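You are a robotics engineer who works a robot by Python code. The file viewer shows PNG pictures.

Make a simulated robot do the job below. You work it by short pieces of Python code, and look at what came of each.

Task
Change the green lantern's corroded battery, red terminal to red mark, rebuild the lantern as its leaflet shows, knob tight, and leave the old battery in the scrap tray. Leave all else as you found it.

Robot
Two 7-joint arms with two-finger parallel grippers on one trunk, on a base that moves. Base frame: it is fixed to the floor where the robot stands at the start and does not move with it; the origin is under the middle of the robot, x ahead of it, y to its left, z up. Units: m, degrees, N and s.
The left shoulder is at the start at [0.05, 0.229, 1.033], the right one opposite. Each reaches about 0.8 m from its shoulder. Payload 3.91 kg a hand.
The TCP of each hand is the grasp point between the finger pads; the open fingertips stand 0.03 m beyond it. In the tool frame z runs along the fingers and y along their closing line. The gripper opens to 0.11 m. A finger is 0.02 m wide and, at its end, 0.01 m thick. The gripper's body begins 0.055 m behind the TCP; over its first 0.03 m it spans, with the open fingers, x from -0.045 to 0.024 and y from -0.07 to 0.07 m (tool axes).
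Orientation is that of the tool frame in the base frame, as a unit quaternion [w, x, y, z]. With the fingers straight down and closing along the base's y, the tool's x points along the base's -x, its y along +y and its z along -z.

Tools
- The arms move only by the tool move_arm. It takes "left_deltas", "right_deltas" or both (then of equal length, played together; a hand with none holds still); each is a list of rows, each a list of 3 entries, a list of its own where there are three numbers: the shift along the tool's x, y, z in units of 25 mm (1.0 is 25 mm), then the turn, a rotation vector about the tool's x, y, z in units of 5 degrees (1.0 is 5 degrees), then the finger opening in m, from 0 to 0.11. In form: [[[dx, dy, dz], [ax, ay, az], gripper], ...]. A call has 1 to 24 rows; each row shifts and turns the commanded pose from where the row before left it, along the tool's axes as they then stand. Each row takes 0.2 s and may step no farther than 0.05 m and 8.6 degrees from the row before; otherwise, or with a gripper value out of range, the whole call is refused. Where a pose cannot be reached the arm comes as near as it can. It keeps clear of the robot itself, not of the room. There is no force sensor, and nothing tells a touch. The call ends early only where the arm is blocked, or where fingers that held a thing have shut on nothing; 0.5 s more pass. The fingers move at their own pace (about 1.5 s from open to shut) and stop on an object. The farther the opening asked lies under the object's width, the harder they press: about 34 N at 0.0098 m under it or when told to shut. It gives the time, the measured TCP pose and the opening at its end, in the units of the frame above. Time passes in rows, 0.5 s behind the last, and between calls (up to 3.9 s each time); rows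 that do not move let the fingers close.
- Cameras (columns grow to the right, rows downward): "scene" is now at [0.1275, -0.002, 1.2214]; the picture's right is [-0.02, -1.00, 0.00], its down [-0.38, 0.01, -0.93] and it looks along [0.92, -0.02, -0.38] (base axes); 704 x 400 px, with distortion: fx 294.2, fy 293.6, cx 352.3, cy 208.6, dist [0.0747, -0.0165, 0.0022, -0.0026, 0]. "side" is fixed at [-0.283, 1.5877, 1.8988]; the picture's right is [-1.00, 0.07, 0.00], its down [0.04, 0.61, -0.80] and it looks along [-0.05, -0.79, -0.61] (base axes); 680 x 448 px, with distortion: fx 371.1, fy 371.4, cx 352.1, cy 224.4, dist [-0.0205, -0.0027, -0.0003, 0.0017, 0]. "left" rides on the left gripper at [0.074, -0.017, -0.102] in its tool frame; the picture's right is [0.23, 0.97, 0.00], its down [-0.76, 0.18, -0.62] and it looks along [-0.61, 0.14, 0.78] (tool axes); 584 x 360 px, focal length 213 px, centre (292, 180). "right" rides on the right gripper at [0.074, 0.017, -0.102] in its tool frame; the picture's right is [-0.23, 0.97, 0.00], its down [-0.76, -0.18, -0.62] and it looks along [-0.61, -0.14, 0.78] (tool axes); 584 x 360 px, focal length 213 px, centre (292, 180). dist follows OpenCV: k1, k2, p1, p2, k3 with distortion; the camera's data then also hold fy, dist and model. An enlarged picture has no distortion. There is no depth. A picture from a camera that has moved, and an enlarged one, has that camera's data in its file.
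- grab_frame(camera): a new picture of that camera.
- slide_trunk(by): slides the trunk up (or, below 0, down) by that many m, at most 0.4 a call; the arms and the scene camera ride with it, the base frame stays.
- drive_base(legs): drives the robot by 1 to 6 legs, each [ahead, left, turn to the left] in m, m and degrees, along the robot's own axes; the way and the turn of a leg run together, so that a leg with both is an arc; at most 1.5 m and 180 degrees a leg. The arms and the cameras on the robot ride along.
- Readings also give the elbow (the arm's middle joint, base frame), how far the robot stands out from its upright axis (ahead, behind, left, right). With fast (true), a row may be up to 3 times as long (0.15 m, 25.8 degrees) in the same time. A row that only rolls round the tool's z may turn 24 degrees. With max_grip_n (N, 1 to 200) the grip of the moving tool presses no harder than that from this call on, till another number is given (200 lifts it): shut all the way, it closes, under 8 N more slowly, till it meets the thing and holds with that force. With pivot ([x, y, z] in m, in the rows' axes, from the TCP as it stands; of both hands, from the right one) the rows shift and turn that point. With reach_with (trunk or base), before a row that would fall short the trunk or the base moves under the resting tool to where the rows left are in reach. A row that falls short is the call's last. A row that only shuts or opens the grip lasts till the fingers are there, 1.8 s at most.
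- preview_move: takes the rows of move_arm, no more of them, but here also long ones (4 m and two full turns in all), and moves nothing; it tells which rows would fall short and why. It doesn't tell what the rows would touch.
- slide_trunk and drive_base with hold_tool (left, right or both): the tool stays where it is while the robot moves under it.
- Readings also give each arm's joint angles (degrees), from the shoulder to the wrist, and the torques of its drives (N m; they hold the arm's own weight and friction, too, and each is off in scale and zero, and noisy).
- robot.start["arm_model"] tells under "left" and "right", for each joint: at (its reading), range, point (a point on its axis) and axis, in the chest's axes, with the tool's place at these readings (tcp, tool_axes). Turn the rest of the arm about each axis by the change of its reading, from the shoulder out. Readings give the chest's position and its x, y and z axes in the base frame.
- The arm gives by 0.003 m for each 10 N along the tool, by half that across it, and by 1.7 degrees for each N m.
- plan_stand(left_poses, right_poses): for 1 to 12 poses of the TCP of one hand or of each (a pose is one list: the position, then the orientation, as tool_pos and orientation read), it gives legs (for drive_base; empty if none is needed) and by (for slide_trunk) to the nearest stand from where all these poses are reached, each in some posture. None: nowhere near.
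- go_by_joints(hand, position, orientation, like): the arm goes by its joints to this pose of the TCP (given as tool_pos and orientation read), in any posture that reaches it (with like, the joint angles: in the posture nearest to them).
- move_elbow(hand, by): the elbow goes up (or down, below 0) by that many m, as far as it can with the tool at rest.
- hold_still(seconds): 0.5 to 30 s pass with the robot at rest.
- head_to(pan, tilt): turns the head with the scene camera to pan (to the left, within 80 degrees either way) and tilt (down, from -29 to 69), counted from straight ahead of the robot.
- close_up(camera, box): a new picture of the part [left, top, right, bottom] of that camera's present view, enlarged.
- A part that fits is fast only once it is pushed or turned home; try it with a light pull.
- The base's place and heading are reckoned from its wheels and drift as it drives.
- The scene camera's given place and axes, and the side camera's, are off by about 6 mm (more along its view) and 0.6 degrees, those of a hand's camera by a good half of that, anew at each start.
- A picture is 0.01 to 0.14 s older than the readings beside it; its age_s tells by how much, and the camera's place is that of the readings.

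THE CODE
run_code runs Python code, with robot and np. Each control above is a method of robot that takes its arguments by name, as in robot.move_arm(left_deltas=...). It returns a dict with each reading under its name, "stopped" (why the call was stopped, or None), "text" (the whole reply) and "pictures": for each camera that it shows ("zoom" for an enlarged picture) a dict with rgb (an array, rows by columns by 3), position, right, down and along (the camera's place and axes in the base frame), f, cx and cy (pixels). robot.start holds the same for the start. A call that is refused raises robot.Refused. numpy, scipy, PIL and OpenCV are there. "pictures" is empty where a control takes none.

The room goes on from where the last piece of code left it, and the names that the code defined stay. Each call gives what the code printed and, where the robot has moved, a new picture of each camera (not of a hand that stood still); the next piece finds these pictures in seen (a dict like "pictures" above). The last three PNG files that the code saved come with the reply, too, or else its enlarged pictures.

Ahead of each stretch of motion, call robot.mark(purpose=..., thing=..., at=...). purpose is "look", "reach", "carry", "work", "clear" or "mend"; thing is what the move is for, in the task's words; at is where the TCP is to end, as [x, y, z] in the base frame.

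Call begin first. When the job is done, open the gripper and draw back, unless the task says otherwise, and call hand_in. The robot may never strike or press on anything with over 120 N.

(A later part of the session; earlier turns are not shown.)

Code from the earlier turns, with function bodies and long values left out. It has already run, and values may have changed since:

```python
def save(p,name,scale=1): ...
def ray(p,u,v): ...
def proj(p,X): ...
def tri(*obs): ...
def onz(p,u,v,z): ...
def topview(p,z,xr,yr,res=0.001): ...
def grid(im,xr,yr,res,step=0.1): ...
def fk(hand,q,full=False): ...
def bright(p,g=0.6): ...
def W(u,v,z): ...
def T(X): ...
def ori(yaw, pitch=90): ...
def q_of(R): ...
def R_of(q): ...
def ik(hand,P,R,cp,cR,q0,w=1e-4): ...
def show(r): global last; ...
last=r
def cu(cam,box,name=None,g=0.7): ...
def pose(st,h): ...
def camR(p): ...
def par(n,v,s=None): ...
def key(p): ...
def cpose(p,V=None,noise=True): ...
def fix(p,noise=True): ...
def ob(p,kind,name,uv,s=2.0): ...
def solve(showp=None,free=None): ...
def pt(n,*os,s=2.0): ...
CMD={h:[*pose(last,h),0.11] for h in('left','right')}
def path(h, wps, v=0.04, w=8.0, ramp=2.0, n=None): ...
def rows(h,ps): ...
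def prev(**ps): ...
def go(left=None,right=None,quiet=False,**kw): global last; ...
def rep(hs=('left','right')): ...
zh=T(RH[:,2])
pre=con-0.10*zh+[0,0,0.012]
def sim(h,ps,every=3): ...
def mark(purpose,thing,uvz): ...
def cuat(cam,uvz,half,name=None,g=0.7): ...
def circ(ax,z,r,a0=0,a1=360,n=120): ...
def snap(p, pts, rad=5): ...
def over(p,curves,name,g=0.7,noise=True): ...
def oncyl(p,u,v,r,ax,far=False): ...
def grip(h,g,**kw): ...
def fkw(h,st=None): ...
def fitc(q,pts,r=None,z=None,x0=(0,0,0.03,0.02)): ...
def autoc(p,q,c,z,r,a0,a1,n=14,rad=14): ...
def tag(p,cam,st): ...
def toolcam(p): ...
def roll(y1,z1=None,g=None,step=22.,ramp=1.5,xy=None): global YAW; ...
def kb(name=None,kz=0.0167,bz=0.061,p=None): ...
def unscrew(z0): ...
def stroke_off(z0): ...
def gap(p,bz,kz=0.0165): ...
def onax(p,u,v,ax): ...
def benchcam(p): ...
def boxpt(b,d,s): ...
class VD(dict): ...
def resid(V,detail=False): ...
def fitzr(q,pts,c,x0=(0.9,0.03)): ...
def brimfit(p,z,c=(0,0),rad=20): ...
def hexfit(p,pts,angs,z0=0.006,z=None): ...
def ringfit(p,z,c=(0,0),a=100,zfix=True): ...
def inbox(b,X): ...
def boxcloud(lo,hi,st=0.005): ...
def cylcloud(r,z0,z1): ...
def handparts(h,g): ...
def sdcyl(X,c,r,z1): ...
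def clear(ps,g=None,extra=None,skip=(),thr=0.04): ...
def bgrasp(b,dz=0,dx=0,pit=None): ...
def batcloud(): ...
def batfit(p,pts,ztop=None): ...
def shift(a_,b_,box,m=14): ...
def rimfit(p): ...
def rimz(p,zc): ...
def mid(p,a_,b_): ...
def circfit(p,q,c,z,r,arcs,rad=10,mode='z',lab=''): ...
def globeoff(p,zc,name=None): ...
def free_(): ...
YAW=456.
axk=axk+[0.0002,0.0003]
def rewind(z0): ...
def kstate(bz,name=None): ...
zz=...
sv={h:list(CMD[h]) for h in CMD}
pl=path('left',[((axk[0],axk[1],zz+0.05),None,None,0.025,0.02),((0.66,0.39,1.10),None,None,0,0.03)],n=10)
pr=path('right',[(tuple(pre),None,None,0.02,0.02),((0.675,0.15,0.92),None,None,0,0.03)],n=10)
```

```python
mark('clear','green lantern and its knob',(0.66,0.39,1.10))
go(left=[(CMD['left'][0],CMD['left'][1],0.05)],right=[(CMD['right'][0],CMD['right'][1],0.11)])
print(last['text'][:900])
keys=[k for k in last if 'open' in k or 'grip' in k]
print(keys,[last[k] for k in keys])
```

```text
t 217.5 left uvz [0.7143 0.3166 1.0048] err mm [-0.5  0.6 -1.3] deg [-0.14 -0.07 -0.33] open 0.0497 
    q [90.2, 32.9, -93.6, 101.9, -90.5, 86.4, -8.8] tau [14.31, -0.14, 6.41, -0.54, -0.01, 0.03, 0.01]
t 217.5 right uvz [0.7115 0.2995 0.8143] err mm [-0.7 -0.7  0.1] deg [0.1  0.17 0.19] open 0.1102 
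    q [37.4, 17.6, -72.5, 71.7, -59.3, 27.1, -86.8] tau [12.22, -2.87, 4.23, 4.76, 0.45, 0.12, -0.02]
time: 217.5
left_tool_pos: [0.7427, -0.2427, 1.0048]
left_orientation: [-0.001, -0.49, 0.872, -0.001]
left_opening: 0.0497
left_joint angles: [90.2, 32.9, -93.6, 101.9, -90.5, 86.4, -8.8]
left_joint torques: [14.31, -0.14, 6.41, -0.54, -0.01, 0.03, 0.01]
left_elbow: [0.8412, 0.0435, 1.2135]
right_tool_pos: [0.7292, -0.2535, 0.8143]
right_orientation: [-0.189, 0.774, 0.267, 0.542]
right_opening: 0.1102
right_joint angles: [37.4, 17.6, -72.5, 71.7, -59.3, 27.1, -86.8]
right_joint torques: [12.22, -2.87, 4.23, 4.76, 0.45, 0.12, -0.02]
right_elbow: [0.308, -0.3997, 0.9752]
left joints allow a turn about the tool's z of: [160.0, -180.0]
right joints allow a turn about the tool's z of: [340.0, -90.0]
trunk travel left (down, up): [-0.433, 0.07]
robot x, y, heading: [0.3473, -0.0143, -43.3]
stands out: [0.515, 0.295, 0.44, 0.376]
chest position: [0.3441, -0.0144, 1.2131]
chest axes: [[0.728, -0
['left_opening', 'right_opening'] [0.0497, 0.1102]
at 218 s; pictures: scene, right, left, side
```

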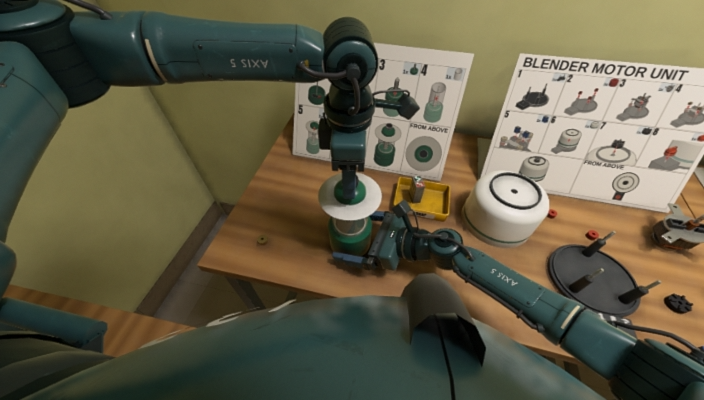

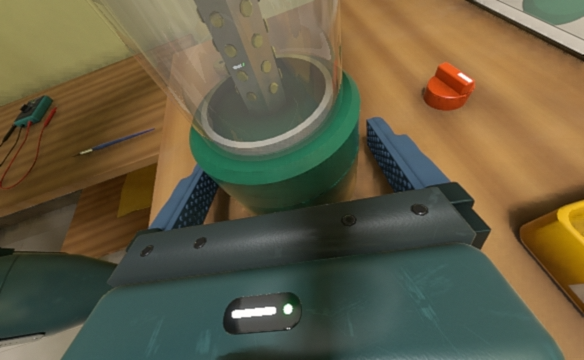

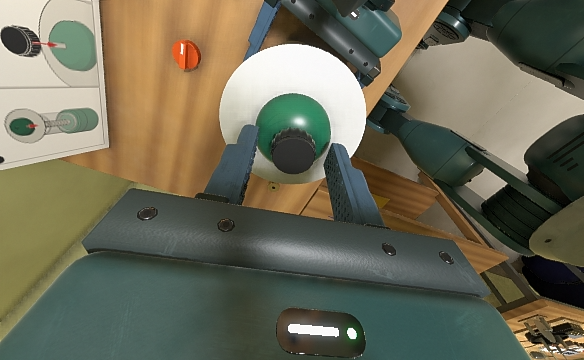

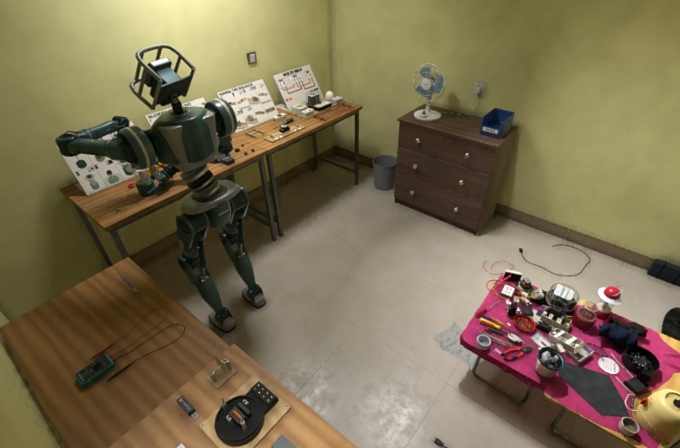

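```python
mark('clear','green lantern and its knob',(0.66,0.39,1.10))
go(left=pl,right=pr)
cu('scene',[290,150,470,280],'a.png')
```

```text
t 219.9 left uvz [0.6605 0.3915 1.0993] err mm [ 0.5  1.5 -0.7] deg [-0.14 -0.07 -0.33] open 0.0497 
    q [100.5, 49.3, -87.5, 117.0, -79.1, 96.0, -9.4] tau [12.53, -1.23, 6.03, -1.7, 0.06, 0.13, 0.05]
t 219.9 right uvz [0.6768 0.1493 0.9205] err mm [ 1.8 -0.7  0.5] deg [-0.06  0.22  0.03] open 0.1102 
    q [39.3, 50.2, -68.4, 104.5, -56.4, 30.3, -76.4] tau [9.72, 1.91, 5.63, 3.78, 0.53, -0.02, 0.0]
Traceback (most recent call last):
  File "code87", line 3, in <module>
    cu('scene',[290,150,470,280],'a.png')
    ~~^^^^^^^^^^^^^^^^^^^^^^^^^^^^^^^^^^^
  File "code15", line 8, in cu
    if name: sv(z,name,g=g)
             ~~^^^^^^^^^^^^
TypeError: 'dict' object is not callable
at 220 s; pictures: scene, right, left, side, 404_zoom.png
```

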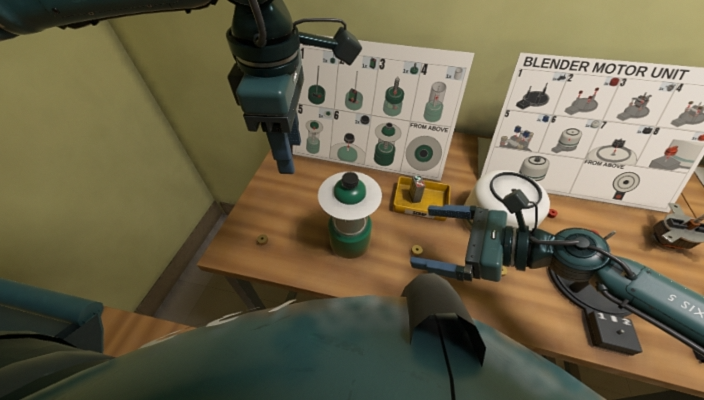

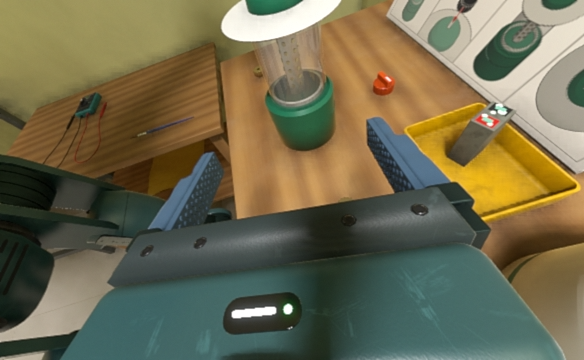

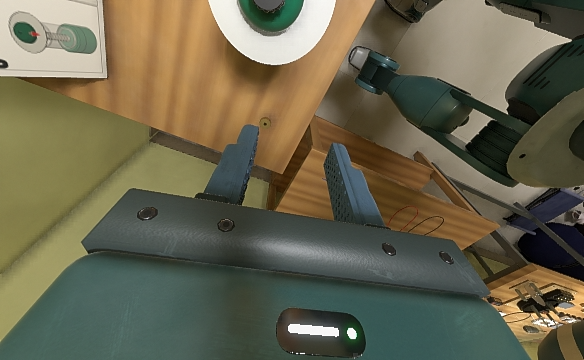

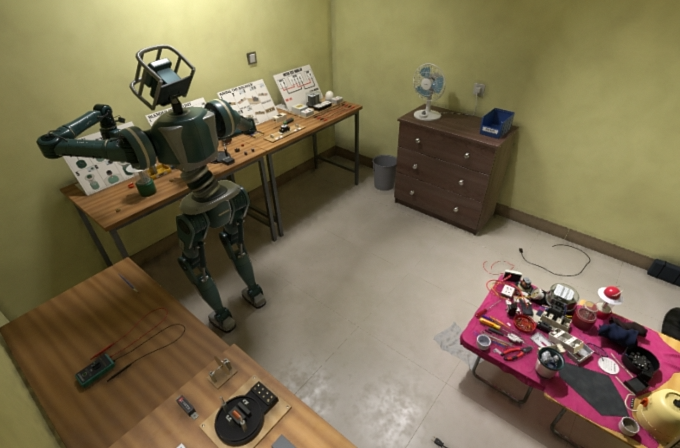

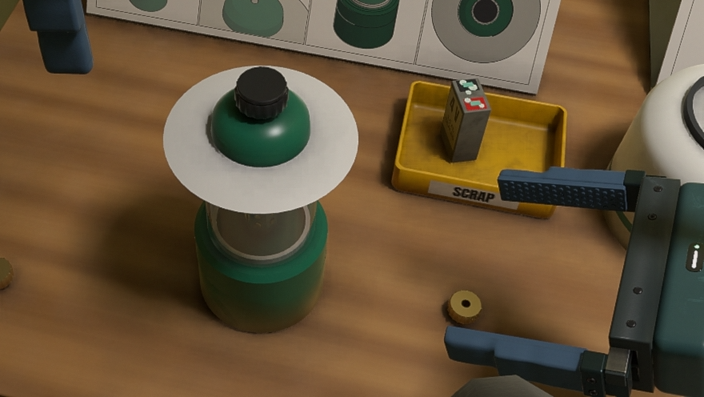

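```python
a=robot.close_up(camera='scene',box=[285,40,485,185])
b=robot.close_up(camera='right',box=[180,0,420,160])
```

```text
at 220 s; pictures: 406_zoom.png, 407_zoom.png
```

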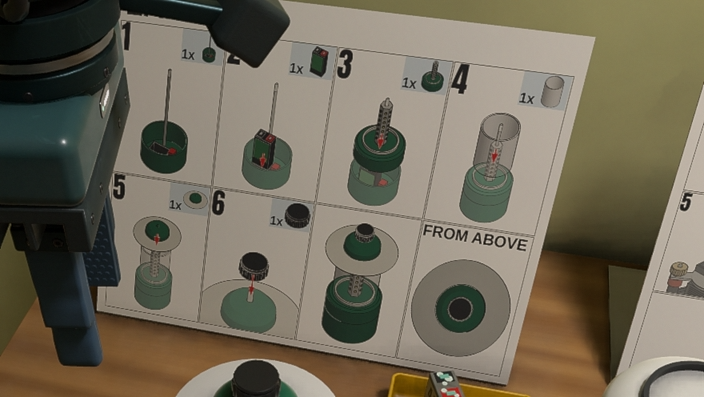

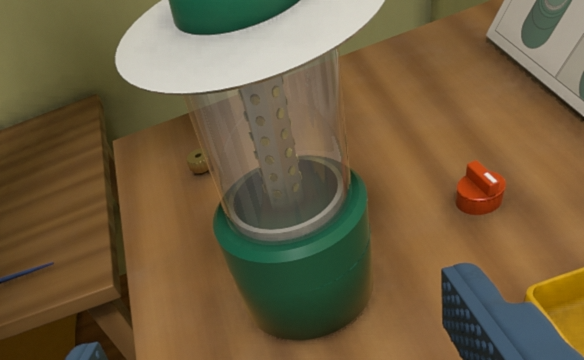

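Request:
hand_in()

```text
Handed in.
```

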